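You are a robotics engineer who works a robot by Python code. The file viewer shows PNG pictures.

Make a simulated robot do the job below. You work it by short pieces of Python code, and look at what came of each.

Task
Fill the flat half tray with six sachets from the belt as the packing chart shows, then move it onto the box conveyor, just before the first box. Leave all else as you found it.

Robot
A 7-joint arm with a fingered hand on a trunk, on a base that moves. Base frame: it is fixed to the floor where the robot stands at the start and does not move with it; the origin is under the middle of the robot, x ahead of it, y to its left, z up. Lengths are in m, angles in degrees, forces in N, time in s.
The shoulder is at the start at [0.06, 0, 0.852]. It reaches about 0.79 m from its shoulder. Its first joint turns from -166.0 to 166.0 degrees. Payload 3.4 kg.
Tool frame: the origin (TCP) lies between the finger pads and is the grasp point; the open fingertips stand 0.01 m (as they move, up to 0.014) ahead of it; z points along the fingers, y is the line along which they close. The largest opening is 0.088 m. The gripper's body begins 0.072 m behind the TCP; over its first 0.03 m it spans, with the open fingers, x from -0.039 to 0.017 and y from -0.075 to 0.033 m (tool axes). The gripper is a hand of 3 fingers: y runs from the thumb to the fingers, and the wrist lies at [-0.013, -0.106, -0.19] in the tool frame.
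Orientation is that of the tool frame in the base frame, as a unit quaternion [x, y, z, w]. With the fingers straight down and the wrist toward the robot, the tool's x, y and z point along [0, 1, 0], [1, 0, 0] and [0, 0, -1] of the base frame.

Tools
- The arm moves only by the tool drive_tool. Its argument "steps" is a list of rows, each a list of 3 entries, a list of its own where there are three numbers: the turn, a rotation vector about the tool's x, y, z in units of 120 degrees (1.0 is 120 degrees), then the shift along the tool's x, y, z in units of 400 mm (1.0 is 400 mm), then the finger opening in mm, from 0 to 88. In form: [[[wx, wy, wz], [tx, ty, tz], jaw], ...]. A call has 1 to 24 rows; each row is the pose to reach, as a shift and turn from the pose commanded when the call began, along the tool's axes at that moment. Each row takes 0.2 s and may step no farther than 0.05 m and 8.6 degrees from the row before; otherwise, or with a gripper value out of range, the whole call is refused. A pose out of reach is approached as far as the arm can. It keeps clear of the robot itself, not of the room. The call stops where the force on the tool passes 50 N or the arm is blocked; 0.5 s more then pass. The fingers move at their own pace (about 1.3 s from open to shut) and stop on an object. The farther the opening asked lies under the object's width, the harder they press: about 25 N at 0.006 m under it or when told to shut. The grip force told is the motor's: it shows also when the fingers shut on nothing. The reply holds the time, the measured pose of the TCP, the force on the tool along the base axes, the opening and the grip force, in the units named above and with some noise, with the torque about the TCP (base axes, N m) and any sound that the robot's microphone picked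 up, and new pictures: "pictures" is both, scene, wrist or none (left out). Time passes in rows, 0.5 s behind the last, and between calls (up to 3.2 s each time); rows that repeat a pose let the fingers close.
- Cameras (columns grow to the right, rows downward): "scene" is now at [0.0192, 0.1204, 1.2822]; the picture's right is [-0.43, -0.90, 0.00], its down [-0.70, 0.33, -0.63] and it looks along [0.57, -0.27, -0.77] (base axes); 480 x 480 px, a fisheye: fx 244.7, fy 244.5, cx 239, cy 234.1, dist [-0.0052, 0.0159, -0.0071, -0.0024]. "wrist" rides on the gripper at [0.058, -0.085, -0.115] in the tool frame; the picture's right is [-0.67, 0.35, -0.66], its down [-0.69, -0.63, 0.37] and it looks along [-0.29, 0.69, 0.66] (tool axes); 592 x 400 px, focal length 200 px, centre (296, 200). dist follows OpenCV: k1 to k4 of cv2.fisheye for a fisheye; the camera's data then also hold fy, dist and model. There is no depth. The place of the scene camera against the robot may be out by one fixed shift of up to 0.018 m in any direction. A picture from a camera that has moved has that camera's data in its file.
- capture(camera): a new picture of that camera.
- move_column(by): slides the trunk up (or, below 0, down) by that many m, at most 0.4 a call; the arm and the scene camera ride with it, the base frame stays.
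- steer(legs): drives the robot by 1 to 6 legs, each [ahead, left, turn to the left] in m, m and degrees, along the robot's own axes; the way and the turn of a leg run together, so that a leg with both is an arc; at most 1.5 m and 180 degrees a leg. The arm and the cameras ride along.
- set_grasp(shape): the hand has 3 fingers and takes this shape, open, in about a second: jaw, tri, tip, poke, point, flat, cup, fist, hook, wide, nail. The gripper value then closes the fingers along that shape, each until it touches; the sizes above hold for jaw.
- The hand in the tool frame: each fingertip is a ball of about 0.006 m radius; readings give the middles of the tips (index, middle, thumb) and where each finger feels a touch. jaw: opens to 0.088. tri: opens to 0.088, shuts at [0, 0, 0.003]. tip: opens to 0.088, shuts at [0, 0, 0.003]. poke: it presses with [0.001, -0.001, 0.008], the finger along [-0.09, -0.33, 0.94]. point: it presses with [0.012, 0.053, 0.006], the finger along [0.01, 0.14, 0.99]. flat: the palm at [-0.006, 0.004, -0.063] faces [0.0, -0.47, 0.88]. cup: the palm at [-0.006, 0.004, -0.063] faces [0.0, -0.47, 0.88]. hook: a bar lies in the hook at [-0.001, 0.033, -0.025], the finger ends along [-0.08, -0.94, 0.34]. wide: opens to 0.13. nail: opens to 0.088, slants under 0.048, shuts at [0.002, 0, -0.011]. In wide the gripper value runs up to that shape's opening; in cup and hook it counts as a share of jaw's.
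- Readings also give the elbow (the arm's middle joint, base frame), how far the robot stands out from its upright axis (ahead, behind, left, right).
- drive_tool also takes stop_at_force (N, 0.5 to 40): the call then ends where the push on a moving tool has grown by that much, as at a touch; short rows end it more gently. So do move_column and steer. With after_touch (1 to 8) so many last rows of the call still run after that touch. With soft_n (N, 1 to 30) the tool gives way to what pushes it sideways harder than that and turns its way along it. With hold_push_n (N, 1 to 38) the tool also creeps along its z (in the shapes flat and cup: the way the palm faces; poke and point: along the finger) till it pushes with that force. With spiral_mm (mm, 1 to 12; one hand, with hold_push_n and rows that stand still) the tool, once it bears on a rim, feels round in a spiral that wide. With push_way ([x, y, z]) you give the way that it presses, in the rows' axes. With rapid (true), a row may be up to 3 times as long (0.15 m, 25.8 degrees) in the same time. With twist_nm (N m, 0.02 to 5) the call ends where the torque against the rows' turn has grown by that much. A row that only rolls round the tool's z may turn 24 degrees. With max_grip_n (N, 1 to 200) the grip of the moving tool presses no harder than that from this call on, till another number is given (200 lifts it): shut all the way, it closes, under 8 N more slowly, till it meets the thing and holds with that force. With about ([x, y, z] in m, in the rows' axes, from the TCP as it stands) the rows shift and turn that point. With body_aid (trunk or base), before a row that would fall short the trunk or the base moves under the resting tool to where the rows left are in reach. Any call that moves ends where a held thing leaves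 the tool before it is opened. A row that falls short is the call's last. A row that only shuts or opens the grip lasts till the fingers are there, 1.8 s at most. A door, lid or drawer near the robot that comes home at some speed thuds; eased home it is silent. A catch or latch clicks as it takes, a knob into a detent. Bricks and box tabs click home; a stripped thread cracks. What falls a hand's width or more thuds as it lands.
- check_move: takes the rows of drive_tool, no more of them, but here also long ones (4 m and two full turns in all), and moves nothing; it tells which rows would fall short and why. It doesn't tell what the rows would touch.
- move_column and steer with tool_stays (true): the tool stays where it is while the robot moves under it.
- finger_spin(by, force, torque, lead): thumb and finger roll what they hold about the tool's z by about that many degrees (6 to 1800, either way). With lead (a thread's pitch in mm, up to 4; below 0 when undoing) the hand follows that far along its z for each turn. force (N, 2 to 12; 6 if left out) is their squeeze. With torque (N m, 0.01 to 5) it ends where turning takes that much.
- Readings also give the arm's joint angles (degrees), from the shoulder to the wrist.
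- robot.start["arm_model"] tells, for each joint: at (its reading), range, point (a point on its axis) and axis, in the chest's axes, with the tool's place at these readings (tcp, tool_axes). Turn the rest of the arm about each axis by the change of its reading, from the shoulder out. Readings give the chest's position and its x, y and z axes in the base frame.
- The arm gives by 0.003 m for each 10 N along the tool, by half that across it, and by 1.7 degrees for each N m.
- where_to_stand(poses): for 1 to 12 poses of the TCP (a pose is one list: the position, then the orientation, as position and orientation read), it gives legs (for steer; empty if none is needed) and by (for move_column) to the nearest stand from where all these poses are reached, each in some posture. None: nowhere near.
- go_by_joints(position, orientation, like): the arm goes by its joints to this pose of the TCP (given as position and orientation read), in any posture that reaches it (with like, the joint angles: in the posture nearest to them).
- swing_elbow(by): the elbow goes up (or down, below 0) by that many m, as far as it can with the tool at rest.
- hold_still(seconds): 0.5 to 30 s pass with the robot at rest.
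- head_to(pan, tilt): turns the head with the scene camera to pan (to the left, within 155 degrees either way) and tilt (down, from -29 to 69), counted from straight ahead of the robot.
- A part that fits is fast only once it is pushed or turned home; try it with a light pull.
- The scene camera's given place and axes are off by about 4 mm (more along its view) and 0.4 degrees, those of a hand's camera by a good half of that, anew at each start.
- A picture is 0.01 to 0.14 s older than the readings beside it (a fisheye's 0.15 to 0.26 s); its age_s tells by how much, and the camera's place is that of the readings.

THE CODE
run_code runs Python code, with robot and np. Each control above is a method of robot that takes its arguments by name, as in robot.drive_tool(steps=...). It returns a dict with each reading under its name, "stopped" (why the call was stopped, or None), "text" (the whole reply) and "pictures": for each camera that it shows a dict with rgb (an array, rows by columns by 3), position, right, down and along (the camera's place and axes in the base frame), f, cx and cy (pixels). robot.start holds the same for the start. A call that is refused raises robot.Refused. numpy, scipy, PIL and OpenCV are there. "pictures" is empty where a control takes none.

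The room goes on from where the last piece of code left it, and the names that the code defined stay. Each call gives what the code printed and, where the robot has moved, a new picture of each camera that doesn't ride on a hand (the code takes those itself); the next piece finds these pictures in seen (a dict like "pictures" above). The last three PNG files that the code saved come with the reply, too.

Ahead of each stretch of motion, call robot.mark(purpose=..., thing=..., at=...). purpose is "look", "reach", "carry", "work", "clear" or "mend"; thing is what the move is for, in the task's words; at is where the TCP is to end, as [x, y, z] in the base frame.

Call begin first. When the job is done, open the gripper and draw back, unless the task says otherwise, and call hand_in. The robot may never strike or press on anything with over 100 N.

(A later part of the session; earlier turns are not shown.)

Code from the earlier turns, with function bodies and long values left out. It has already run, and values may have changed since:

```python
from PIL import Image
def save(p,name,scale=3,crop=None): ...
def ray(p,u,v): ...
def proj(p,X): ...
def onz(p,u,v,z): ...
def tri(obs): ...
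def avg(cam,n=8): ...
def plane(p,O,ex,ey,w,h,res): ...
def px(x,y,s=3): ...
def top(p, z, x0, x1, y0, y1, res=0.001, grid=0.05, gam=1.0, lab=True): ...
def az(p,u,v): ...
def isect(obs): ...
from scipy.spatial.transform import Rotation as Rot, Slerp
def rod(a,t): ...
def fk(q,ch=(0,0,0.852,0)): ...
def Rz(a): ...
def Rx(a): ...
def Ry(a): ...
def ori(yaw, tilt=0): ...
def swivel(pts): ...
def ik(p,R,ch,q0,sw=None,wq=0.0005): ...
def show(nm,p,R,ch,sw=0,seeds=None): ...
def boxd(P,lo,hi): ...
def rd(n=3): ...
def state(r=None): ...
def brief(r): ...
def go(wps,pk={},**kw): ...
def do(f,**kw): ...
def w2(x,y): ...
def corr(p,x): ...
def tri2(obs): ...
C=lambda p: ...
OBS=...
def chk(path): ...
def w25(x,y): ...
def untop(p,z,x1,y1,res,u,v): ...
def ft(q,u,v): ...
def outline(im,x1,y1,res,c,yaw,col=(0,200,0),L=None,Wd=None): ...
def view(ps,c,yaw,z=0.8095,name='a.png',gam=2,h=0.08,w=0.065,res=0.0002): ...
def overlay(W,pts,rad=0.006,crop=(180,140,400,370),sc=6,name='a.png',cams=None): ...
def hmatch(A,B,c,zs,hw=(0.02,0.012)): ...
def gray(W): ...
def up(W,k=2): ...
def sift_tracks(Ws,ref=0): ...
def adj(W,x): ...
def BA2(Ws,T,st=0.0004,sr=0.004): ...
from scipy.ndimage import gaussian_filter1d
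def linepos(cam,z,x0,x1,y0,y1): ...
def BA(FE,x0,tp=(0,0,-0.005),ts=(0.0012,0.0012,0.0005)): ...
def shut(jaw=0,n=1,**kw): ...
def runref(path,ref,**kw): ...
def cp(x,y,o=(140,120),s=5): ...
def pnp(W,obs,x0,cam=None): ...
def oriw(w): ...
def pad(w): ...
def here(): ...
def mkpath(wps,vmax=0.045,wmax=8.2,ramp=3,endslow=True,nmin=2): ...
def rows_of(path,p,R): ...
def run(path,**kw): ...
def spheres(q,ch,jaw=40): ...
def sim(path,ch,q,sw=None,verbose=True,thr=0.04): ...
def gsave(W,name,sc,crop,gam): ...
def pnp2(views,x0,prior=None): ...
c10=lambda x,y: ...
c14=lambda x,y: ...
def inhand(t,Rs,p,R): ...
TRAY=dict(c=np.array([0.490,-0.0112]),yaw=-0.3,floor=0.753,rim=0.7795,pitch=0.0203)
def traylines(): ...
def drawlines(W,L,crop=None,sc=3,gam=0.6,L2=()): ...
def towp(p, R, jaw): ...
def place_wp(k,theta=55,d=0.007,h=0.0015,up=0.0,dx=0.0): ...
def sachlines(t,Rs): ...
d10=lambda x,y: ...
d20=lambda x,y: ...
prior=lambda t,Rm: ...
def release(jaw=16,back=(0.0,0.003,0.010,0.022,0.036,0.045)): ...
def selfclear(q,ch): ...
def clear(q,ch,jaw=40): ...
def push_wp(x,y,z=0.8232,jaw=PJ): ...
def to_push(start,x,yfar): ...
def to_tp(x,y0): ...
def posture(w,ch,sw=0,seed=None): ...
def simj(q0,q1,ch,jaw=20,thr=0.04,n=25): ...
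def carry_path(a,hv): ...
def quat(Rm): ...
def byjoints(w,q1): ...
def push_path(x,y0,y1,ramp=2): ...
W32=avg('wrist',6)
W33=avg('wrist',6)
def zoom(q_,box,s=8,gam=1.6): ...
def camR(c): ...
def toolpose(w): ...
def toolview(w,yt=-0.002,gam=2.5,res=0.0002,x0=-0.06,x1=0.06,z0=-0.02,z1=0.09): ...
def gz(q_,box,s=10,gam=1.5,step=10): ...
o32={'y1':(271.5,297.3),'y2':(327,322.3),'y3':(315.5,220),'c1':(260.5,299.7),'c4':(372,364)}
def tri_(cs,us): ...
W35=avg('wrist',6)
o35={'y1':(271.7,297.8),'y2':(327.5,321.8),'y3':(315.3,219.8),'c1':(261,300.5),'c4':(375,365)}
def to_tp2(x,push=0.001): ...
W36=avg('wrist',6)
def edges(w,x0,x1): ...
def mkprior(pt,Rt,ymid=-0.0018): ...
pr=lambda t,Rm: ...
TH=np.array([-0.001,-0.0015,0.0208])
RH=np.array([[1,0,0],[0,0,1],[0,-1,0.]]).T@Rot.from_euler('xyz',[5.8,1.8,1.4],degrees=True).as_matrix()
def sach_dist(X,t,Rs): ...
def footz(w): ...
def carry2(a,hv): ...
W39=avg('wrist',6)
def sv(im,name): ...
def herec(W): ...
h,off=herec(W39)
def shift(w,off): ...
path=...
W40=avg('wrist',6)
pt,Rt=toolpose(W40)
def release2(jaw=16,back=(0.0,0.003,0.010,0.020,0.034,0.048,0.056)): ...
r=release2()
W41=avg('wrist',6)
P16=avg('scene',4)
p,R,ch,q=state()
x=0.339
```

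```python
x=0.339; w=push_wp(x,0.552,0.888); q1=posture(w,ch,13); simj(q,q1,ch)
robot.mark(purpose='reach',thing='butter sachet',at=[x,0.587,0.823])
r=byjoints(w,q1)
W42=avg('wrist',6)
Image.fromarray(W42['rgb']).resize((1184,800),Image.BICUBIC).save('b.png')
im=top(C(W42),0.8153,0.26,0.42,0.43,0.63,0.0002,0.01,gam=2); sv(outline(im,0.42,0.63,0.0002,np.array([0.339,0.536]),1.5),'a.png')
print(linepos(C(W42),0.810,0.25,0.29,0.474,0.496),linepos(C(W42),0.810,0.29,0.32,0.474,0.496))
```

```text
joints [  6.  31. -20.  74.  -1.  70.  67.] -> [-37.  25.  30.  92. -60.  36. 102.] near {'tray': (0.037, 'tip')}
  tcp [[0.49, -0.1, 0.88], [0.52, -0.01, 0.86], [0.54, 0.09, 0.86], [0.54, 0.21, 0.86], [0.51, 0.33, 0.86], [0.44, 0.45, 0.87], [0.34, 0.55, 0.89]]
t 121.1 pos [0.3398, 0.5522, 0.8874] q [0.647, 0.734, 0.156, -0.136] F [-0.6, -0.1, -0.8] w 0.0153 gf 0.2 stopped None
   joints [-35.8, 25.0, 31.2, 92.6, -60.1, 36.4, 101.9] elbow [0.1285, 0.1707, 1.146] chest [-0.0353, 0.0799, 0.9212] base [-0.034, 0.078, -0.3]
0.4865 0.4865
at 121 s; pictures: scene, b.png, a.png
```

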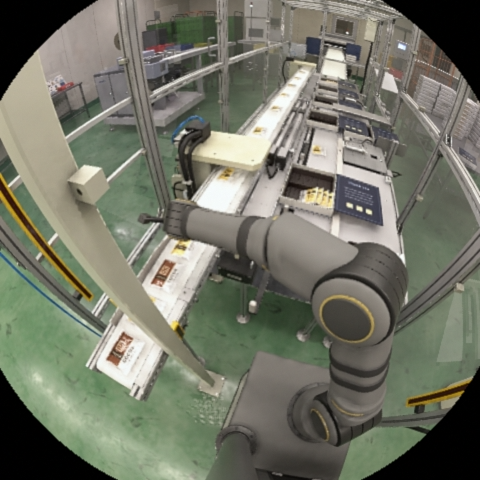

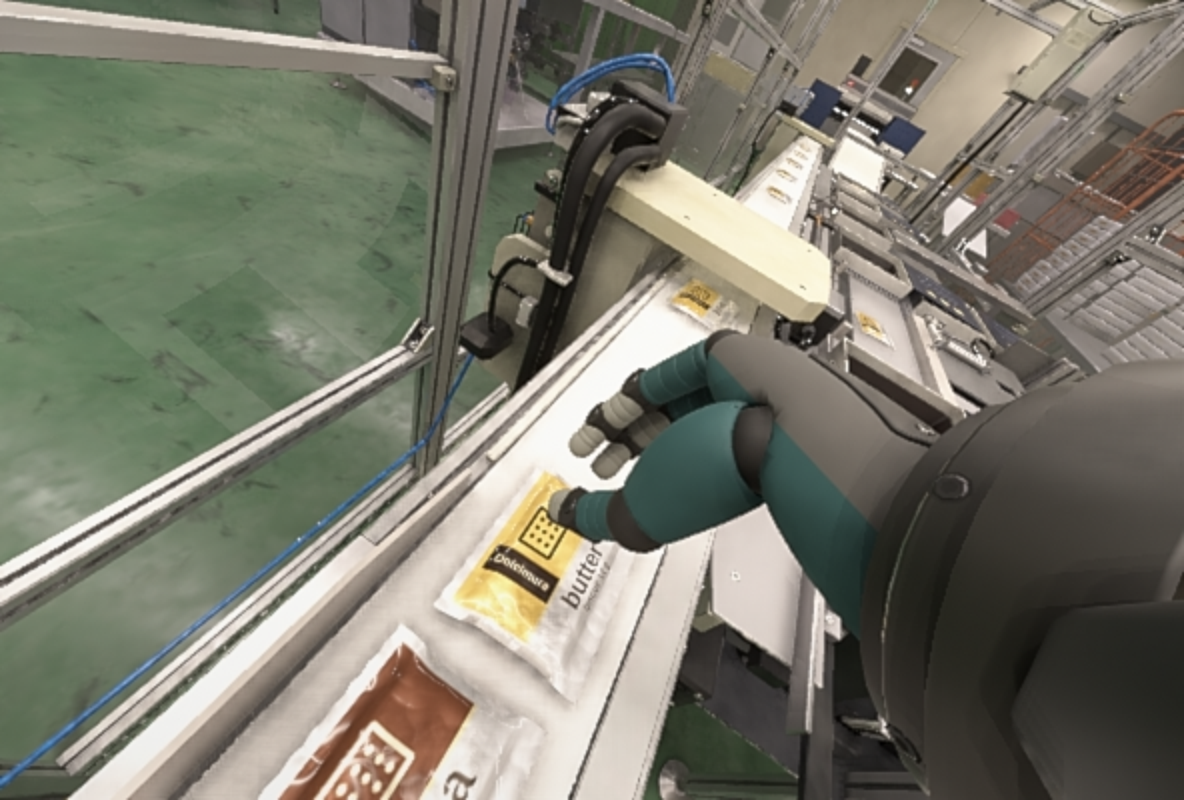

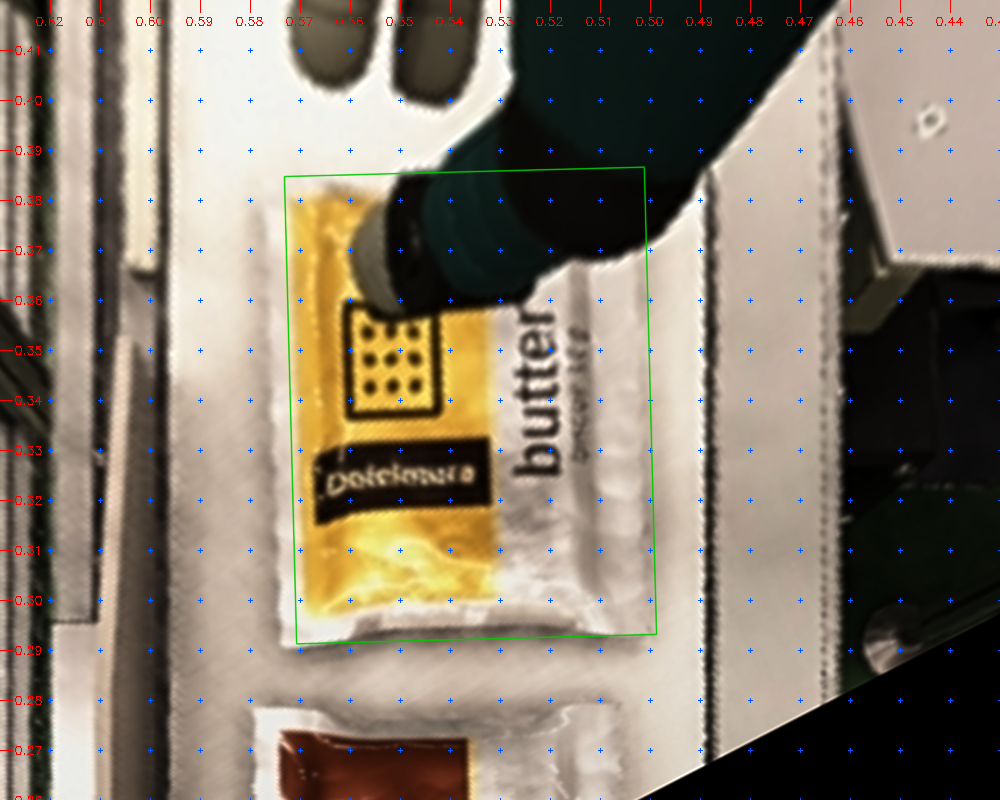

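```python
def push2(x,y0,y1,off=np.zeros(3)):
    h=here(); P_=lambda y,z=0.8232: shift(push_wp(x,y,z),off)
    a=mkpath([h,P_(y0-0.008,0.856),P_(y0,0.836),P_(y0)],vmax=0.016,ramp=2)
    b=mkpath([P_(y0),P_(y1)],vmax=0.011,ramp=2)
    return np.vstack([a,b])
h,off=herec(W42); print(off)
p,R,ch,q=state(); path=push2(0.338,0.5895,0.5155,off); print(len(path)); sim(path,ch,q,thr=0.03)
t_=chk(path)['text']; assert 'every row' in t_
robot.mark(purpose='work',thing='butter sachet',at=[0.338,0.512,0.823])
r=run(path)
W43=avg('wrist',6)
view([W43],(0.338,0.474),0.0,z=0.8165)
sv(gz(W43,(250,195,400,375),7,1.3),'b.png')
print(linepos(C(W43),0.810,0.27,0.285,0.474,0.496),toolpose(W43)[0])
```

```text
[ 0.001   0.0012 -0.0007]
14
 rows 14 bad 0 qend [-39.  24.  23. 105. -75.  26. 120.] qmin [-45.  24.  23.  85. -75.  26. 102.] qmax [-36.  37.  31. 105. -60.  37. 120.] maxstep [2. 3. 1. 3. 2. 1. 3.] elbow [0.12 0.17 1.15]
  near: {'belt': (0.0, 'tip'), 'guide': (-0.002, 'thumb'), 'rail_far': (-0.001, 'thumb')}
check: every row is in reach
fingertips at the last pose, as now bent (base frame): [[0.35, 0.524, 0.823], [0.353, 0.511, 0.817], [0.323, 0.516, 0.82]]
t 124.3 pos [0.3396, 0.5176, 0.8229] q [0.651, 0.73, 0.155, -0.141] F [0.3, 0.3, 0.6] w 0.0605 gf 0.1 stopped None
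   joints [-39.4, 23.6, 21.8, 105.6, -73.3, 25.6, 119.4] elbow [0.1228, 0.1753, 1.1478] chest [-0.0353, 0.0798, 0.9212] base [-0.034, 0.078, -0.3]
   >> touch: [-, [-0.0126, 0.0363, 0.0096], -]
   >> joints allow a turn about the tool's z of: [110.0, -10.0]
0.4857 [0.3388 0.515  0.8226]
at 124 s; pictures: scene, a.png, b.png
```

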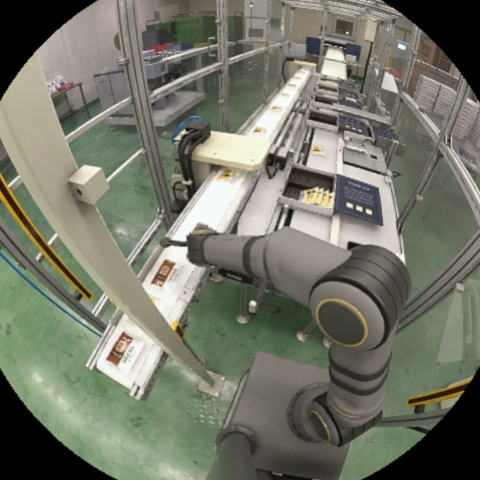

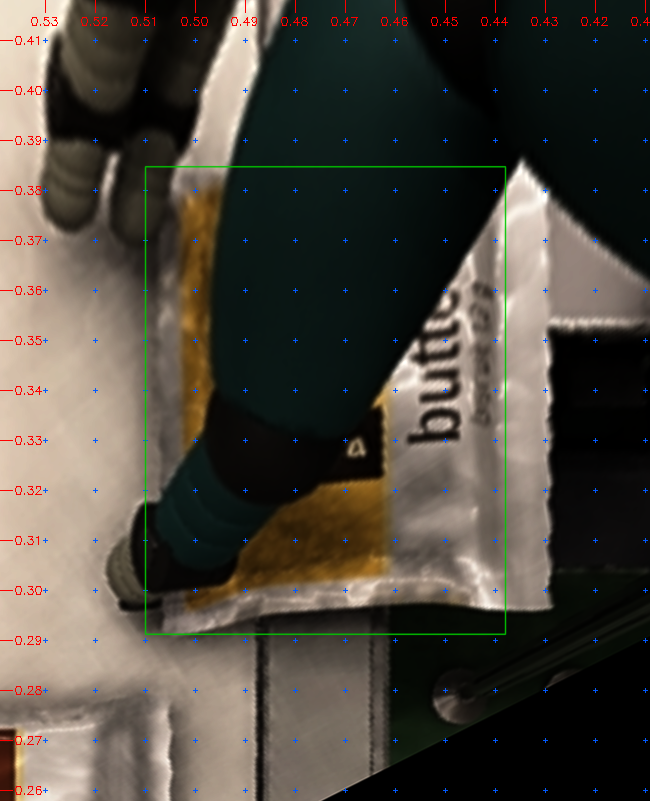

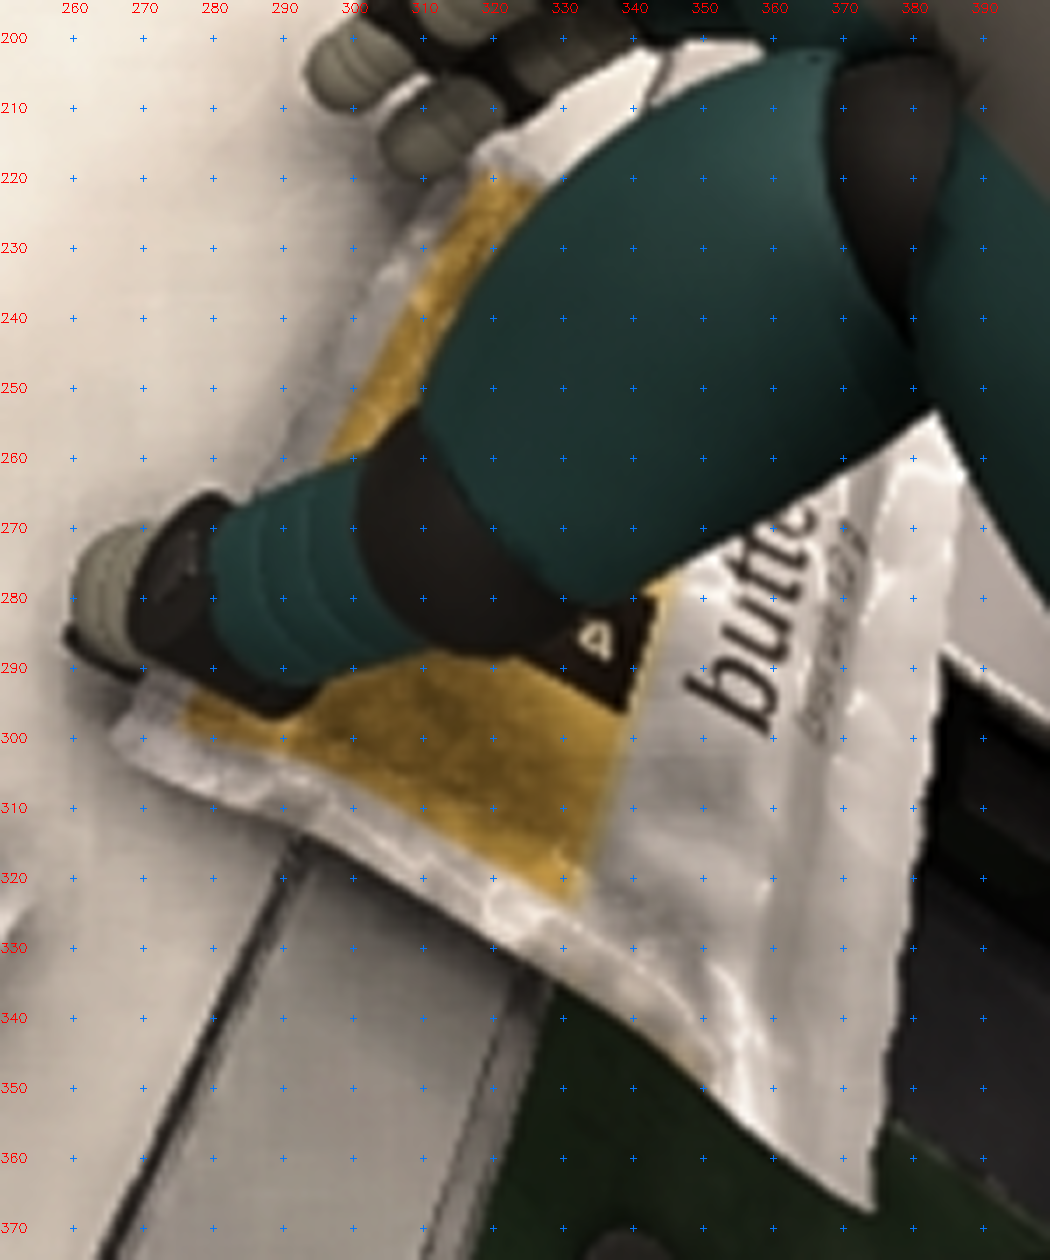

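```python
o43={'y1':(275,298.5),'y2':(332,324.5),'y3':(319,218),'c1':(264.5,301),'c4':(374,368)}
def margin(W,o,x,xl):
    t,Rs=pnp2([(C(W),o,1)],np.array([x,0.472,0.818,0,0,0.])); e=Rot.from_matrix(Rs).as_euler('xyz',degrees=True)
    dark=linepos(C(W),0.810,xl,xl+0.012,0.474,0.496); edge=dark-0.0235
    # level position when it rocks back about its far foot line
    far=t+Rs@[0,0.025,-0.005]; lev=far[1]-0.025
    print('centre',t.round(4),e.round(1),'dark',round(dark,4),'margin tilted',round(t[1]-edge,4),'level',round(lev-edge,4)); return t,Rs
margin(W32,o32,0.457,0.385); margin(W35,o35,0.45,0.385); margin(W43,o43,0.338,0.275)
for w_,xl in ((W32,0.39),(W35,0.39),(W43,0.275)): print(edges(w_,xl,xl+0.012))
```

```text
res [-0.7  0.2  1.3 -1.7  0.1  0.   0.2  0.4 -0.5  0.4]
centre [0.4571 0.4735 0.8211] [-14.1   2.1  -0.2] dark 0.4859 margin tilted 0.0111 level 0.0092
res [-0.5  0.2  2.4 -0.9  0.3  0.1 -0.1  0.3 -0.6  0.2]
centre [0.45   0.4704 0.8222] [-14.7   3.    0.3] dark 0.4851 margin tilted 0.0088 level 0.0067
res [-0.2  0.1  0.4 -0.5  0.1  0.   0.1  0.1 -0.2  0.2]
centre [0.3384 0.4713 0.8208] [-10.    0.8   0.2] dark 0.4857 margin tilted 0.0091 level 0.0078
[np.float64(0.4867), np.float64(0.4586), np.float64(0.4555)]
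[np.float64(0.4861), np.float64(0.4578), np.float64(0.4561)]
[np.float64(0.4865), np.float64(0.4587), np.float64(0.4571)]
at 124 s; pictures: none, as the robot has not moved
```

```python
p,R,ch,q=state(); path=to_tp2(0.333,push=0.002); print(len(path)); sim(path,ch,q,thr=0.03)
t_=chk(path)['text']; assert 'every row' in t_
robot.mark(purpose='reach',thing='butter sachet',at=[0.333,0.449,0.817])
r=run(path)
W44=avg('wrist',6)
view([W44],(0.338,0.47),0.0,z=0.8163)
sv(gz(W44,(190,190,310,300),9,2.5),'b.png')
Image.fromarray(W44['rgb']).resize((1184,800),Image.BICUBIC).save('c.png')
```

```text
20
 rows 20 bad 0 qend [ -0.  18.  29. 124.  64.  35.  64.] qmin [-40.   3.  22. 104. -74.  24.  64.] qmax [ -0.  24.  29. 125.  64.  35. 125.] maxstep [ 4.  4.  2.  3. 14.  3. 10.] elbow [0.14 0.1  1.16]
  near: {'belt': (0.001, 'tip'), 'sideguide': (0.022, 'pip')}
check: every row is in reach
fingertips at the last pose, as now bent (base frame): [[0.336, 0.406, 0.785], [0.322, 0.405, 0.784], [0.331, 0.414, 0.856]]
t 129.1 pos [0.3311, 0.4057, 0.8194] q [0.749, 0.002, 0.001, -0.663] F [-0.1, -0.8, -0.3] w 0.0346 gf 0.0 stopped None
   joints [0.5, 17.8, 29.7, 124.4, 65.0, 35.3, 62.5] elbow [0.1339, 0.0946, 1.1606] chest [-0.0352, 0.0795, 0.9215] base [-0.034, 0.078, -0.3]
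   >> joints allow a turn about the tool's z of: [150.0, -10.0]
at 129 s; pictures: scene, a.png, b.png, c.png
```

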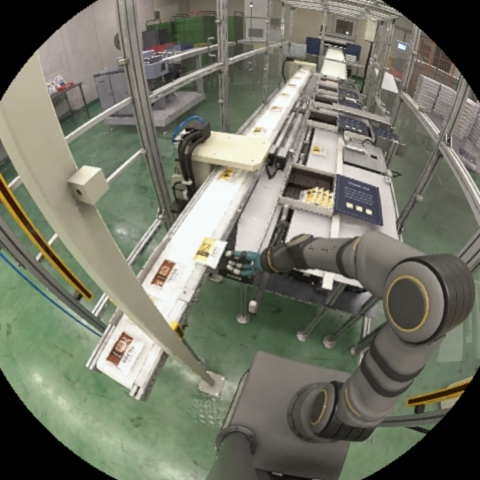

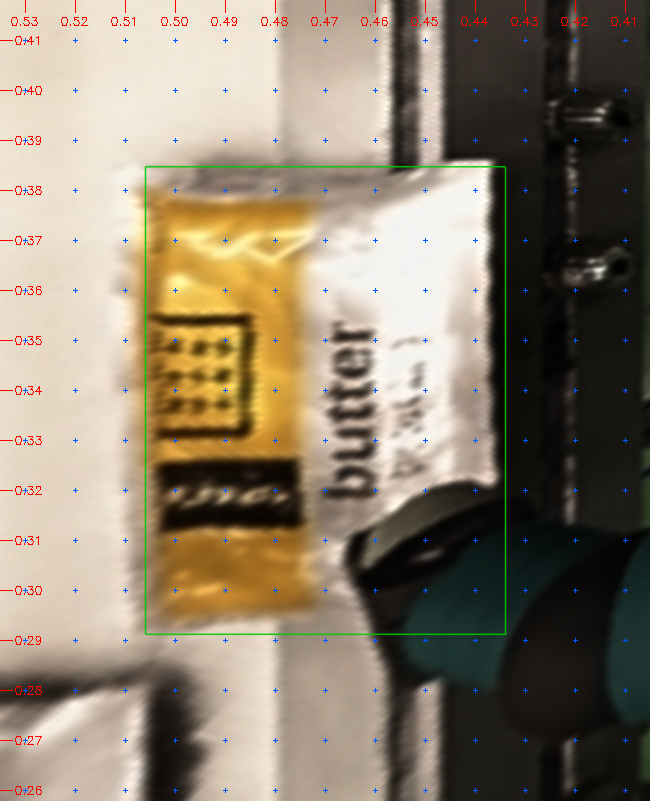

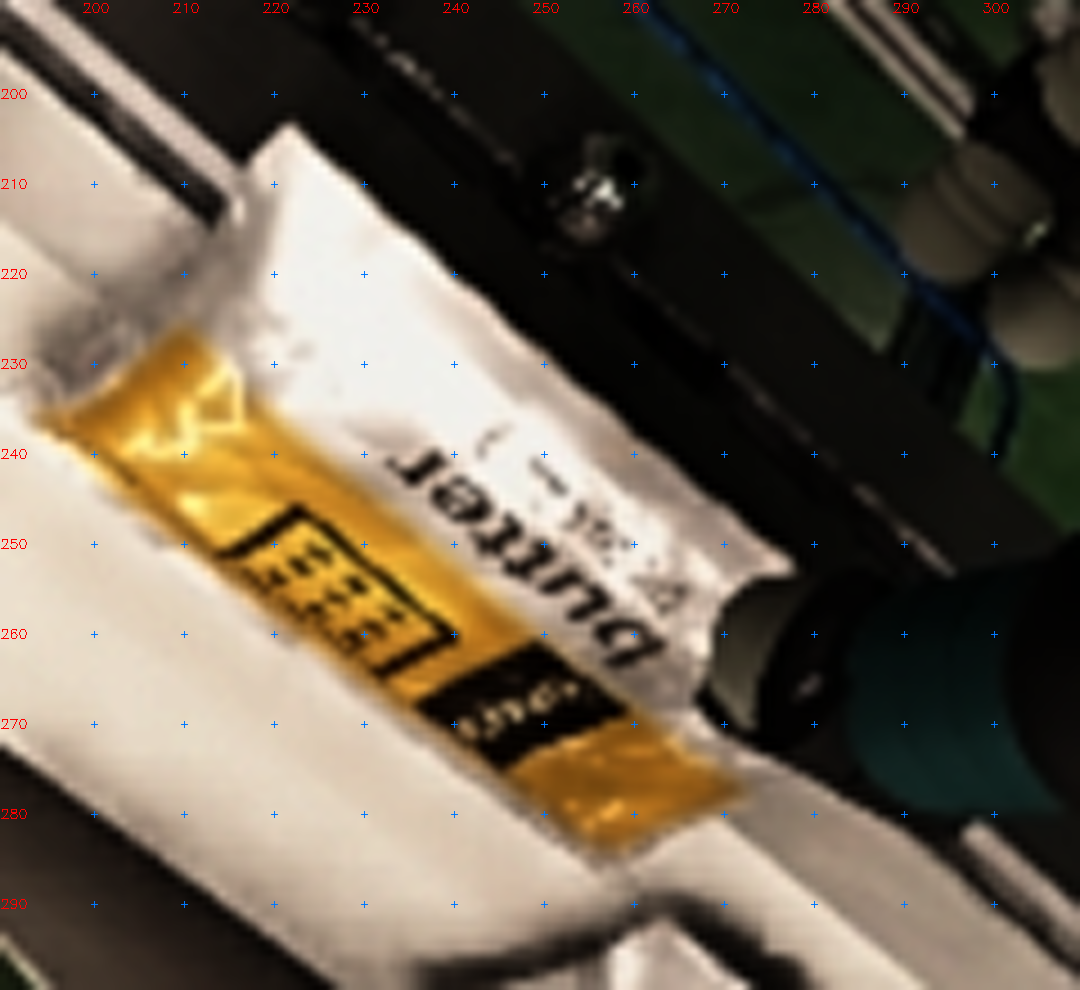

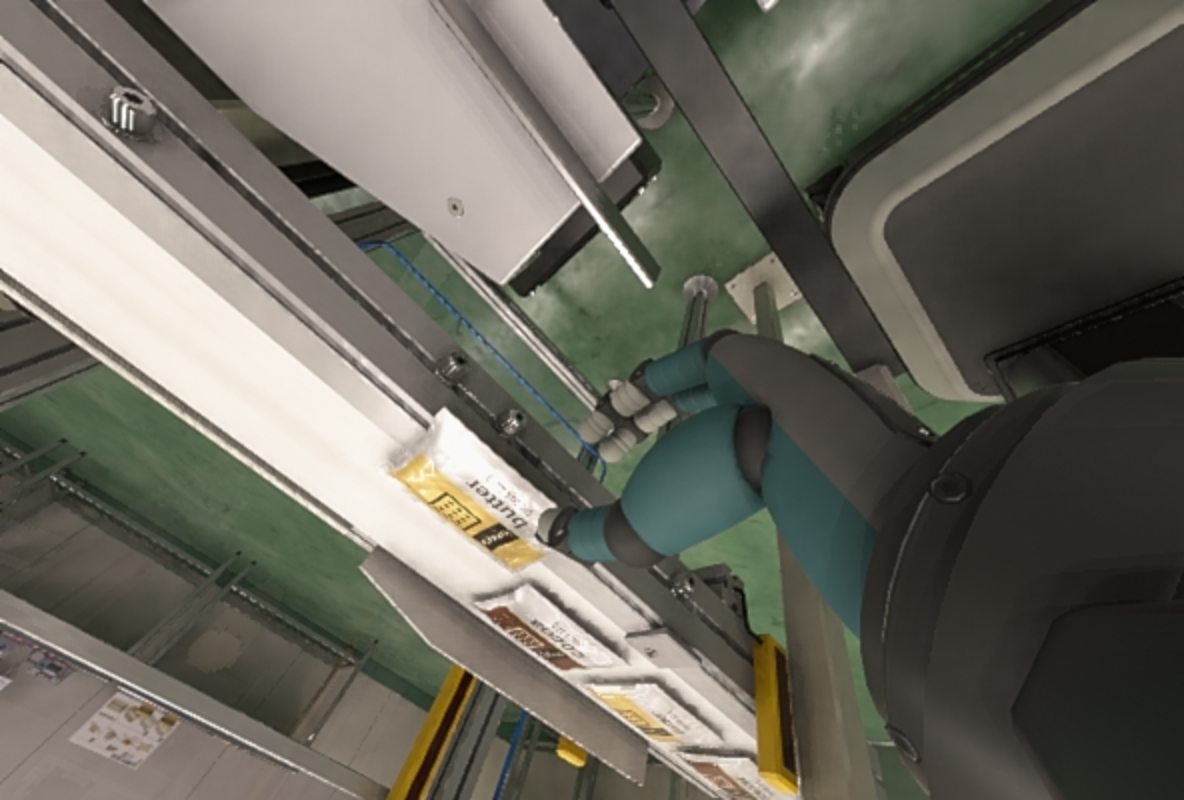

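```python
o44={'y1':(257,285.3),'y2':(272.7,277.3),'y3':(192.8,236),'y4':(210.3,225.3),'c3':(221.8,203),'l2':(222.3,245.3),'l3':(240.7,260),'b1':(248.8,260.3),'b2':(259.3,268.3)}
t,Rs=pnp2([(C(W44),o44,1)],np.array([0.338,0.47,0.816,0,0,0.])); print(t.round(4),Rot.from_matrix(Rs).as_euler('xyz',degrees=True).round(1))
print(edges(W44,0.395,0.41),toolpose(W44)[0]); print('W36',edges(W36,0.505,0.52))
# white edge line vs strip edge, same measure in W36 and W44
def whiteedge(w,x0,x1,z=0.8163):
    im=top(C(w),z,x0,x1,0.424,0.446,0.0001,0).astype(float).mean(2).mean(0); g=np.gradient(gaussian_filter1d(im,3)); return round(0.446-g[8:-8].argmin()*0.0001-0.0008,4)
print(whiteedge(W33,0.455,0.495),whiteedge(W36,0.45,0.49),whiteedge(W44,0.335,0.375))
```

```text
res [-1.3 -0.4  0.9  0.2  0.4  0.1  0.4  0.4 -0.4 -0.7  0.2  0.5 -0.5 -0.2  0.2  0.1 -0.1 -0. ]
[0.3389 0.4709 0.8169] [1.4 0.3 1.2]
[np.float64(0.4899), np.float64(0.4658), np.float64(0.4602)] [0.3321 0.4065 0.8197]
W36 [np.float64(0.4876), np.float64(0.4637), np.float64(0.4585)]
0.4354 0.4333 0.4369
at 129 s; pictures: none, as the robot has not moved
```

```python
def pinch(W,tgt3,psi=0.0,tilt=-81,n=3.2):
    h,off=herec(W); tgt=shift([*tgt3,-90,tilt,34,psi],off)
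    r=run(mkpath([h,tgt],vmax=0.012))
    return shut(0,1,max_grip_n=n)
r=pinch(W44,[0.3365,0.4503,0.8178],psi=0.8)
W45=avg('wrist',6)
sv(gz(W45,(200,175,350,300),8,2.5),'b.png'); print(toolpose(W45)[0],edges(W45,0.395,0.41),whiteedge(W45,0.36,0.38))
```

```text
t 130.6 pos [0.3359, 0.4499, 0.8178] q [0.759, 0.002, -0.004, -0.651] F [-0.4, 0.2, 1.4] w 0.0346 gf 0.1 stopped None
   joints [-7.9, 22.6, 28.6, 116.4, 57.4, 31.3, 74.4] elbow [0.148, 0.1134, 1.1525] chest [-0.0351, 0.0796, 0.9215] base [-0.034, 0.078, -0.3]
   >> joints allow a turn about the tool's z of: [140.0, -10.0]
t 133.0 pos [0.3361, 0.4496, 0.8174] q [0.76, 0.002, -0.004, -0.65] F [-0.2, -0.6, 0.4] w 0.0042 gf 3.0 stopped None
   joints [-7.9, 22.7, 28.6, 116.4, 57.5, 31.2, 74.3] elbow [0.148, 0.1134, 1.1525] chest [-0.0351, 0.0795, 0.9215] base [-0.034, 0.078, -0.3]
   >> mean force: [-0.08, -0.57, 0.05]
   >> touch: [[0.0058, 0.006, 0.0059], [-0.0086, 0.0042, 0.0044], [-0.0005, -0.006, 0.0039]]
   >> joints allow a turn about the tool's z of: [140.0, -10.0]
   tips [[0.0053, 0.0079, 0.0032], [-0.0088, 0.0086, 0.0032], [-0.0002, -0.0107, 0.0026]]
[0.3368 0.4503 0.8179] [np.float64(0.4878), np.float64(0.4644), np.float64(0.4591)] 0.4365
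at 133 s; pictures: scene, b.png
```

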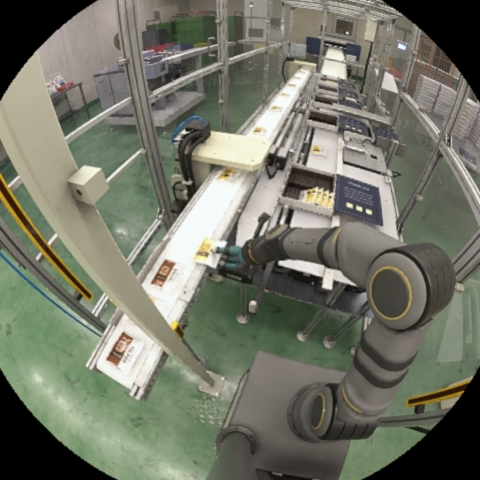

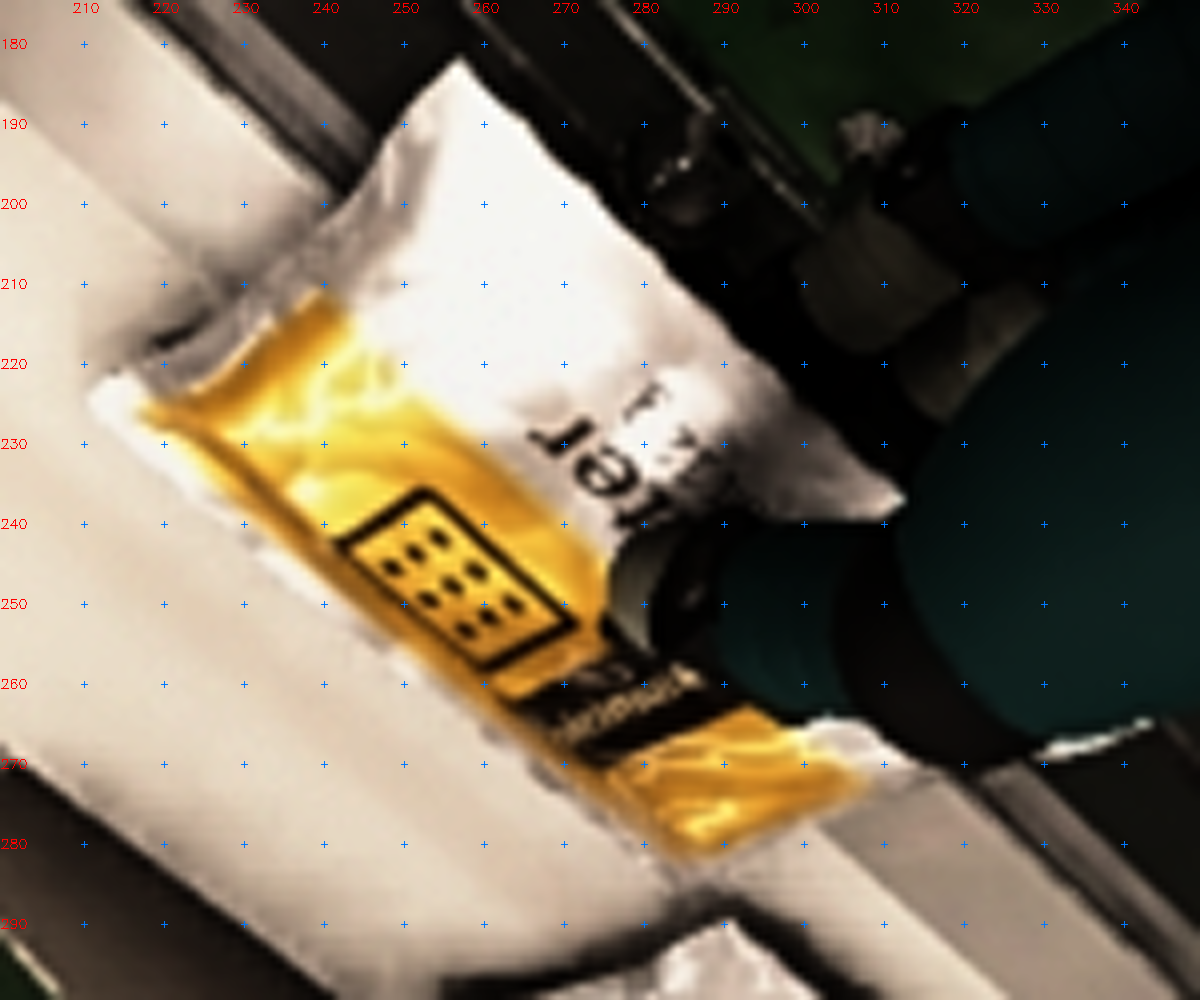

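```python
robot.mark(purpose='carry',thing='butter sachet',at=[0.491,-0.056,0.804])
h=np.array(here(),float); tgt=h.copy(); tgt[:3]+=[0,-0.001,0.02]
r=run(mkpath([h,tgt],vmax=0.012,ramp=2)); print(r['fingertips'])
W46=avg('wrist',6)
sv(gz(W46,(200,175,350,300),8,2.5),'b.png')
```

```text
t 134.0 pos [0.3348, 0.4497, 0.8364] q [0.763, 0.006, -0.006, -0.646] F [0.4, -0.7, 0.3] w 0.0043 gf 2.9 stopped None
   joints [-8.9, 19.2, 27.5, 115.9, 54.5, 34.1, 79.0] elbow [0.1393, 0.1144, 1.1609] chest [-0.0352, 0.0796, 0.9215] base [-0.034, 0.078, -0.3]
   >> touch: [[0.0048, 0.0043, 0.0033], [-0.0094, 0.0028, 0.004], [0.0007, -0.0055, 0.0032]]
   >> joints allow a turn about the tool's z of: [140.0, -20.0]
[[0.0053, 0.0079, 0.0032], [-0.0088, 0.0086, 0.0032], [-0.0002, -0.0107, 0.0026]]
at 134 s; pictures: scene, b.png
```

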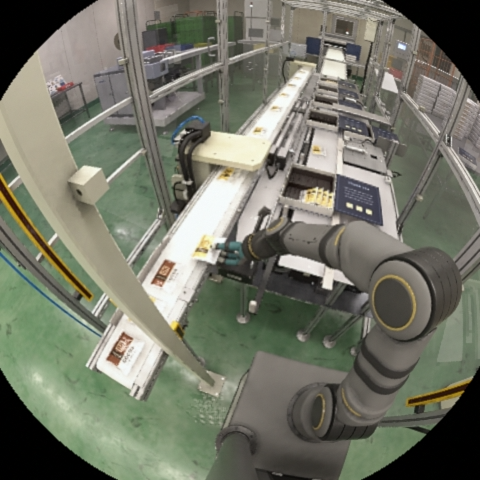

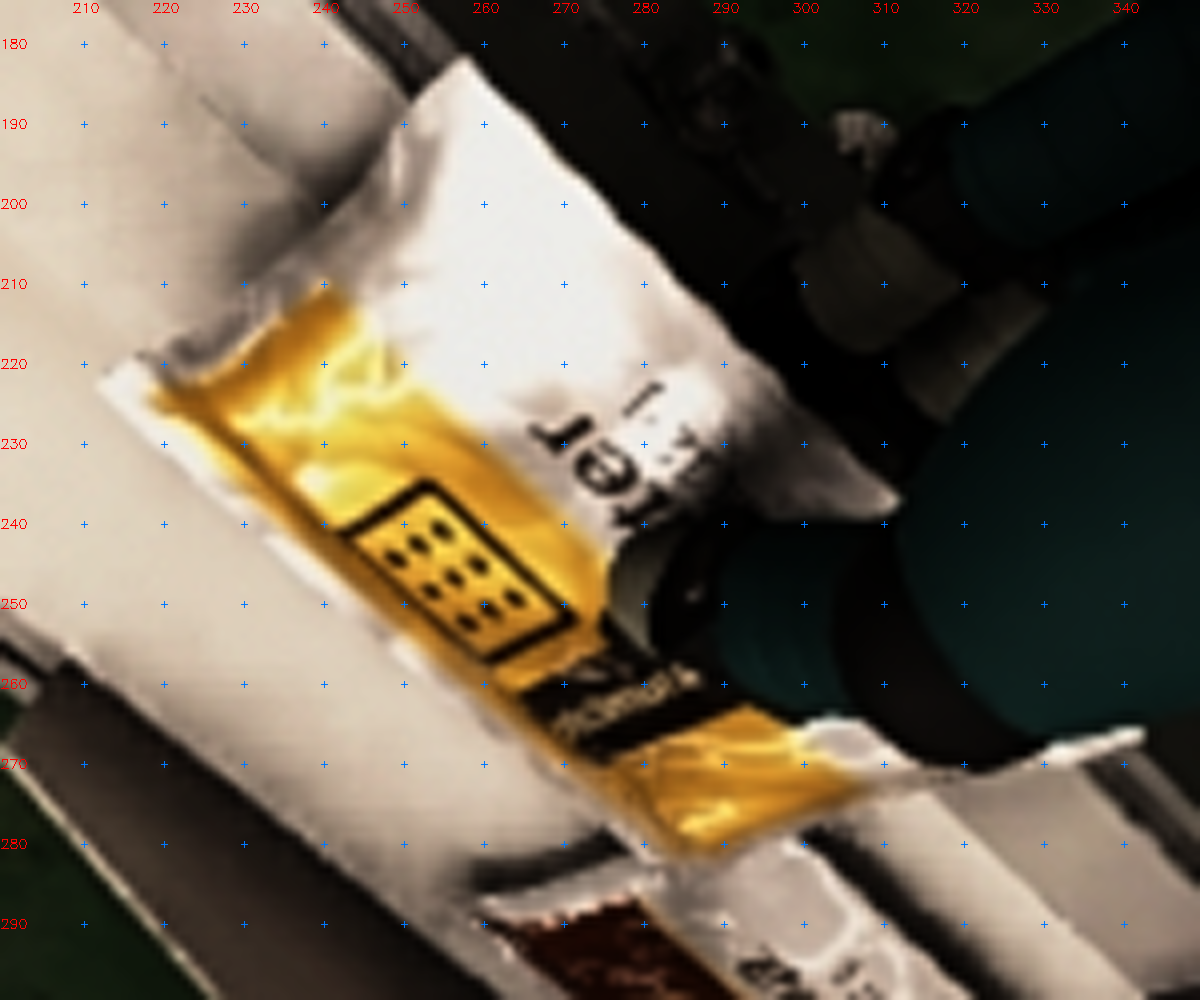

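```python
def fit_hand(W,o,ymid=-0.0013):
    pt,Rt=toolpose(W); nom=np.array([[1,0,0],[0,0,1],[0,-1,0.]]).T
    x0=np.r_[pt+Rt@[0,-0.001,0.021],Rot.from_matrix(Rt@nom).as_rotvec()]
    t,Rs=pnp2([(C(W),o,1)],x0,mkprior(pt,Rt,ymid)); return inhand(t,Rs,pt,Rt)
o46={'y1':(287,282.5),'y2':(308.5,272.8),'y3':(217.5,224),'y4':(240.5,210),'c3':(257.5,181.5),'l2':(252.7,234),'l3':(272,251.8),'l1':(241.3,241.3),'l4':(261,257.8),'c2':(211,222.5),'c4':(343,266.3)}
TH,RH=fit_hand(W46,o46)
def carry3(a,hv):
    return [a,[a[0]+0.35*(0.48-a[0])*0.6,a[1]-0.015,0.866,-90,a[4],0,a[6]],[0.25*a[0]+0.375,0.24,0.888,-90,-72,0,0],[0.495,hv[1]+0.055,0.878,0.5*(hv[3]-90),-40,0,0.5*hv[6]],hv]
p,R,ch,q=state(); hv=place_wp(3,60,0.006,up=0.036,dx=-0.001); print(np.round(hv,3))
path=mkpath(carry3(here(),hv)); print(len(path)); sim(path,ch,q,thr=0.03)
print(np.round([footz(w).mean(0) for w in path],3).T)
t_=chk(path)['text']; assert 'every row' in t_ and len(path)<=24
r=run(path); print(r['fingertips'])
W47=avg('wrist',6); pt,Rt=toolpose(W47)
sv(drawlines(W47,traylines(),(150,140,400,370),5,0.8,sachlines(Rt@TH+pt,Rt@RH)),'a.png')
```

```text
res [-1.9 -1.   1.4  0.6 -0.2 -0.6  0.3  0.2 -0.8 -0.6 -0.1  0.8  0.1 -0.  -0.1  0.9 -1.6  0.2  0.6 -0.1  1.   0.2  0.9]
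centre in tool [ 0.002  -0.0025  0.0184] rot vs nominal (sachet xyz) [6.8 1.4 1.4] pinch in sachet [-0.0024 -0.0152  0.0021]
[  0.488  -0.055   0.838 -85.317 -23.281   0.     -4.662]
16
 rows 16 bad 0 qend [ 7. 29. -9. 83. -9. 64. 79.] qmin [-9. 19. -9. 75. -9. 34. 74.] qmax [ 13.  29.  28. 116.  54.  77.  83.] maxstep [3. 2. 3. 4. 7. 6. 3.] elbow [0.18 0.05 1.13]
  near: {'belt': (0.019, 'tip'), 'tray': (0.017, 'tip')}
[[ 0.345  0.364  0.392  0.413  0.431  0.446  0.458  0.468  0.477  0.484  0.491  0.496  0.498  0.495  0.492  0.491]
 [ 0.501  0.491  0.46   0.422  0.383  0.342  0.301  0.258  0.214  0.17   0.125  0.079  0.034  0.    -0.019 -0.028]
 [ 0.845  0.863  0.873  0.877  0.879  0.879  0.878  0.875  0.87   0.864  0.857  0.849  0.839  0.818  0.799  0.79 ]]
check: every row is in reach
fingertips at the last pose, as now bent (base frame): [[0.494, -0.061, 0.831], [0.48, -0.061, 0.829], [0.489, -0.044, 0.838]]
t 137.8 pos [0.4907, -0.0539, 0.8375] q [0.979, 0.003, 0.018, -0.205] F [-0.8, 0.4, -0.7] w 0.0047 gf 3.4 stopped None
   joints [6.6, 29.4, -10.2, 82.1, -8.1, 63.6, 78.2] elbow [0.1807, 0.0536, 1.1301] chest [-0.034, 0.0804, 0.922] base [-0.034, 0.078, -0.3]
   >> touch: [[0.0047, 0.0034, 0.0027], [-0.009, 0.0023, 0.0034], [0.0003, -0.0063, 0.0035]]
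   >> joints allow a turn about the tool's z of: [50.0, -180.0]
[[0.0042, 0.0091, 0.0044], [-0.0088, 0.0086, 0.0032], [0.001, -0.0101, 0.0027]]
at 138 s; pictures: scene, a.png
```

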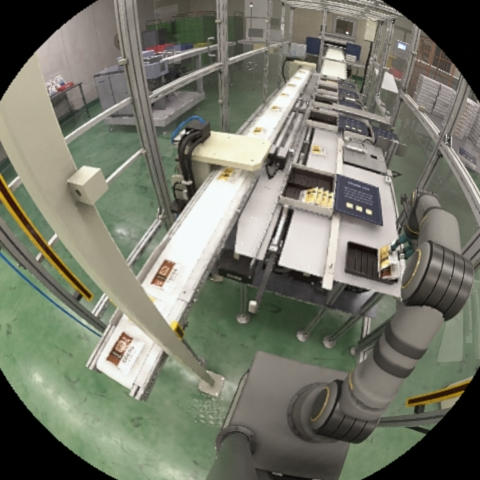

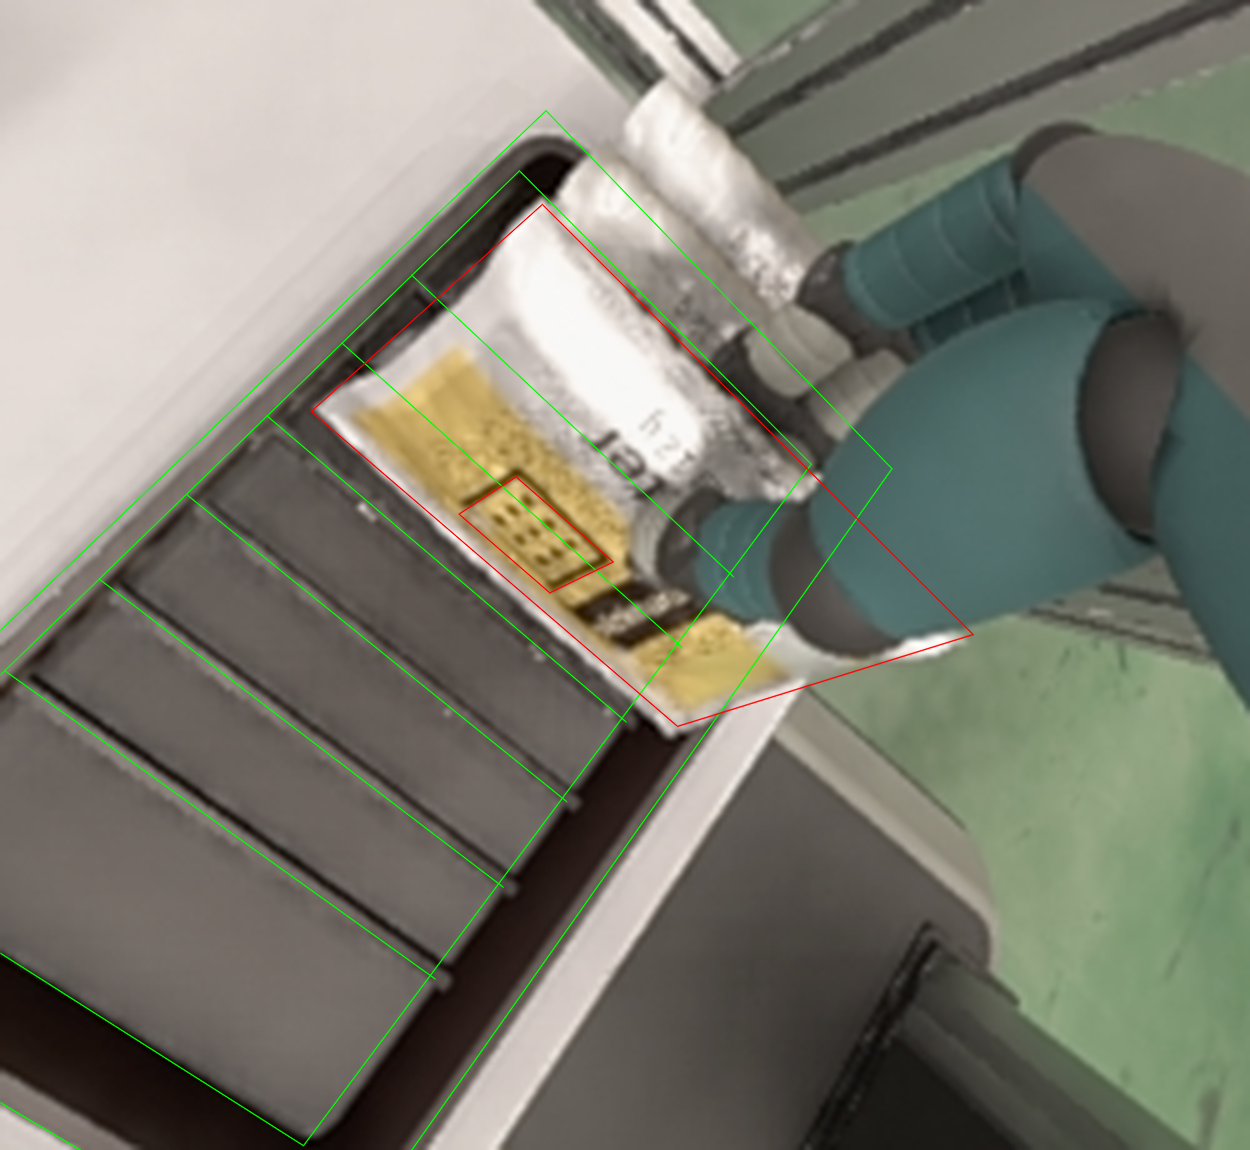

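```python
def lower(W,k,dx,hh=0.0025,th=60,d=0.006):
    h,off=herec(W)
    path=mkpath([h,shift(place_wp(k,th,d,h=hh,up=0.027,dx=dx),off),shift(place_wp(k,th,d,h=hh,dx=dx),off)],vmax=0.012,wmax=3,ramp=2)
    r=run(path); print(r['fingertips']); W2=avg('wrist',6); pt,Rt=toolpose(W2)
    sv(drawlines(W2,traylines(),(150,140,400,370),5,0.8,sachlines(Rt@TH+pt,Rt@RH)),'a.png'); print(pt,np.round(place_wp(k,th,d,h=hh,dx=dx),4)); return W2
W48=lower(W47,3,-0.0018)
```

```text
t 139.0 pos [0.4877, -0.0559, 0.8025] q [0.98, -0.001, 0.017, -0.2] F [-0.7, 0.3, -0.3] w 0.0048 gf 3.5 stopped None
   joints [6.1, 31.4, -10.7, 85.9, -8.9, 58.2, 80.0] elbow [0.19, 0.0533, 1.127] chest [-0.034, 0.0804, 0.922] base [-0.034, 0.078, -0.3]
   >> touch: [[0.0046, 0.0039, 0.0031], [-0.0089, 0.0032, 0.0028], [-0.0005, -0.0062, 0.0034]]
   >> joints allow a turn about the tool's z of: [60.0, -190.0]
[[0.0042, 0.0091, 0.0044], [-0.0088, 0.0086, 0.0032], [0.001, -0.0101, 0.0027]]
[ 0.4863 -0.0561  0.8018] [  0.487   -0.0552   0.8026 -85.317  -23.2813   0.      -4.6621]
at 140 s; pictures: scene, a.png
```

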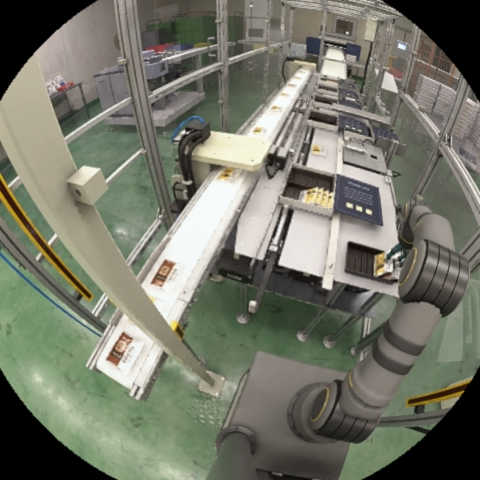

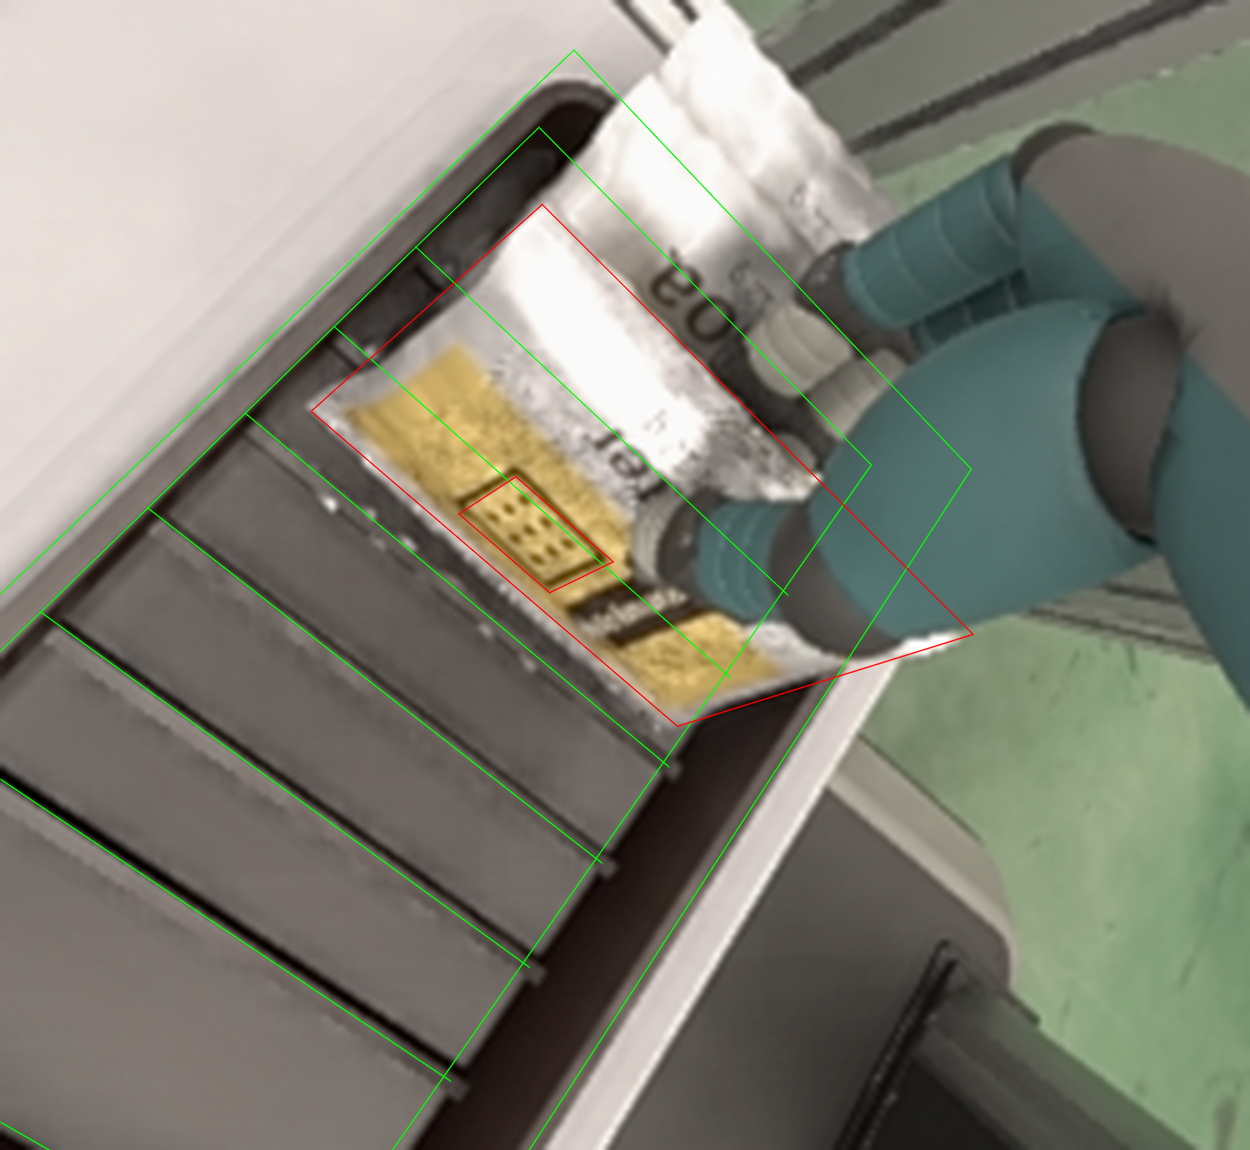

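```python
r=release2()
W49=avg('wrist',6); P17=avg('scene',4)
sv(drawlines(W49,traylines(),(130,140,380,370),5,0.8),'a.png')
sv(gz(P17,(330,220,430,300),10,0.8),'b.png')
```

```text
t 142.4 pos [0.4846, -0.0777, 0.874] q [0.98, -0.001, 0.016, -0.199] F [-0.6, 0.5, -0.1] w 0.013 gf 0.0 stopped None
   joints [8.5, 27.9, -11.4, 77.6, -7.9, 69.1, 74.6] elbow [0.1731, 0.0486, 1.1368] chest [-0.0341, 0.0804, 0.922] base [-0.034, 0.078, -0.3]
   >> joints allow a turn about the tool's z of: [40.0, -170.0]
at 143 s; pictures: scene, a.png, b.png
```

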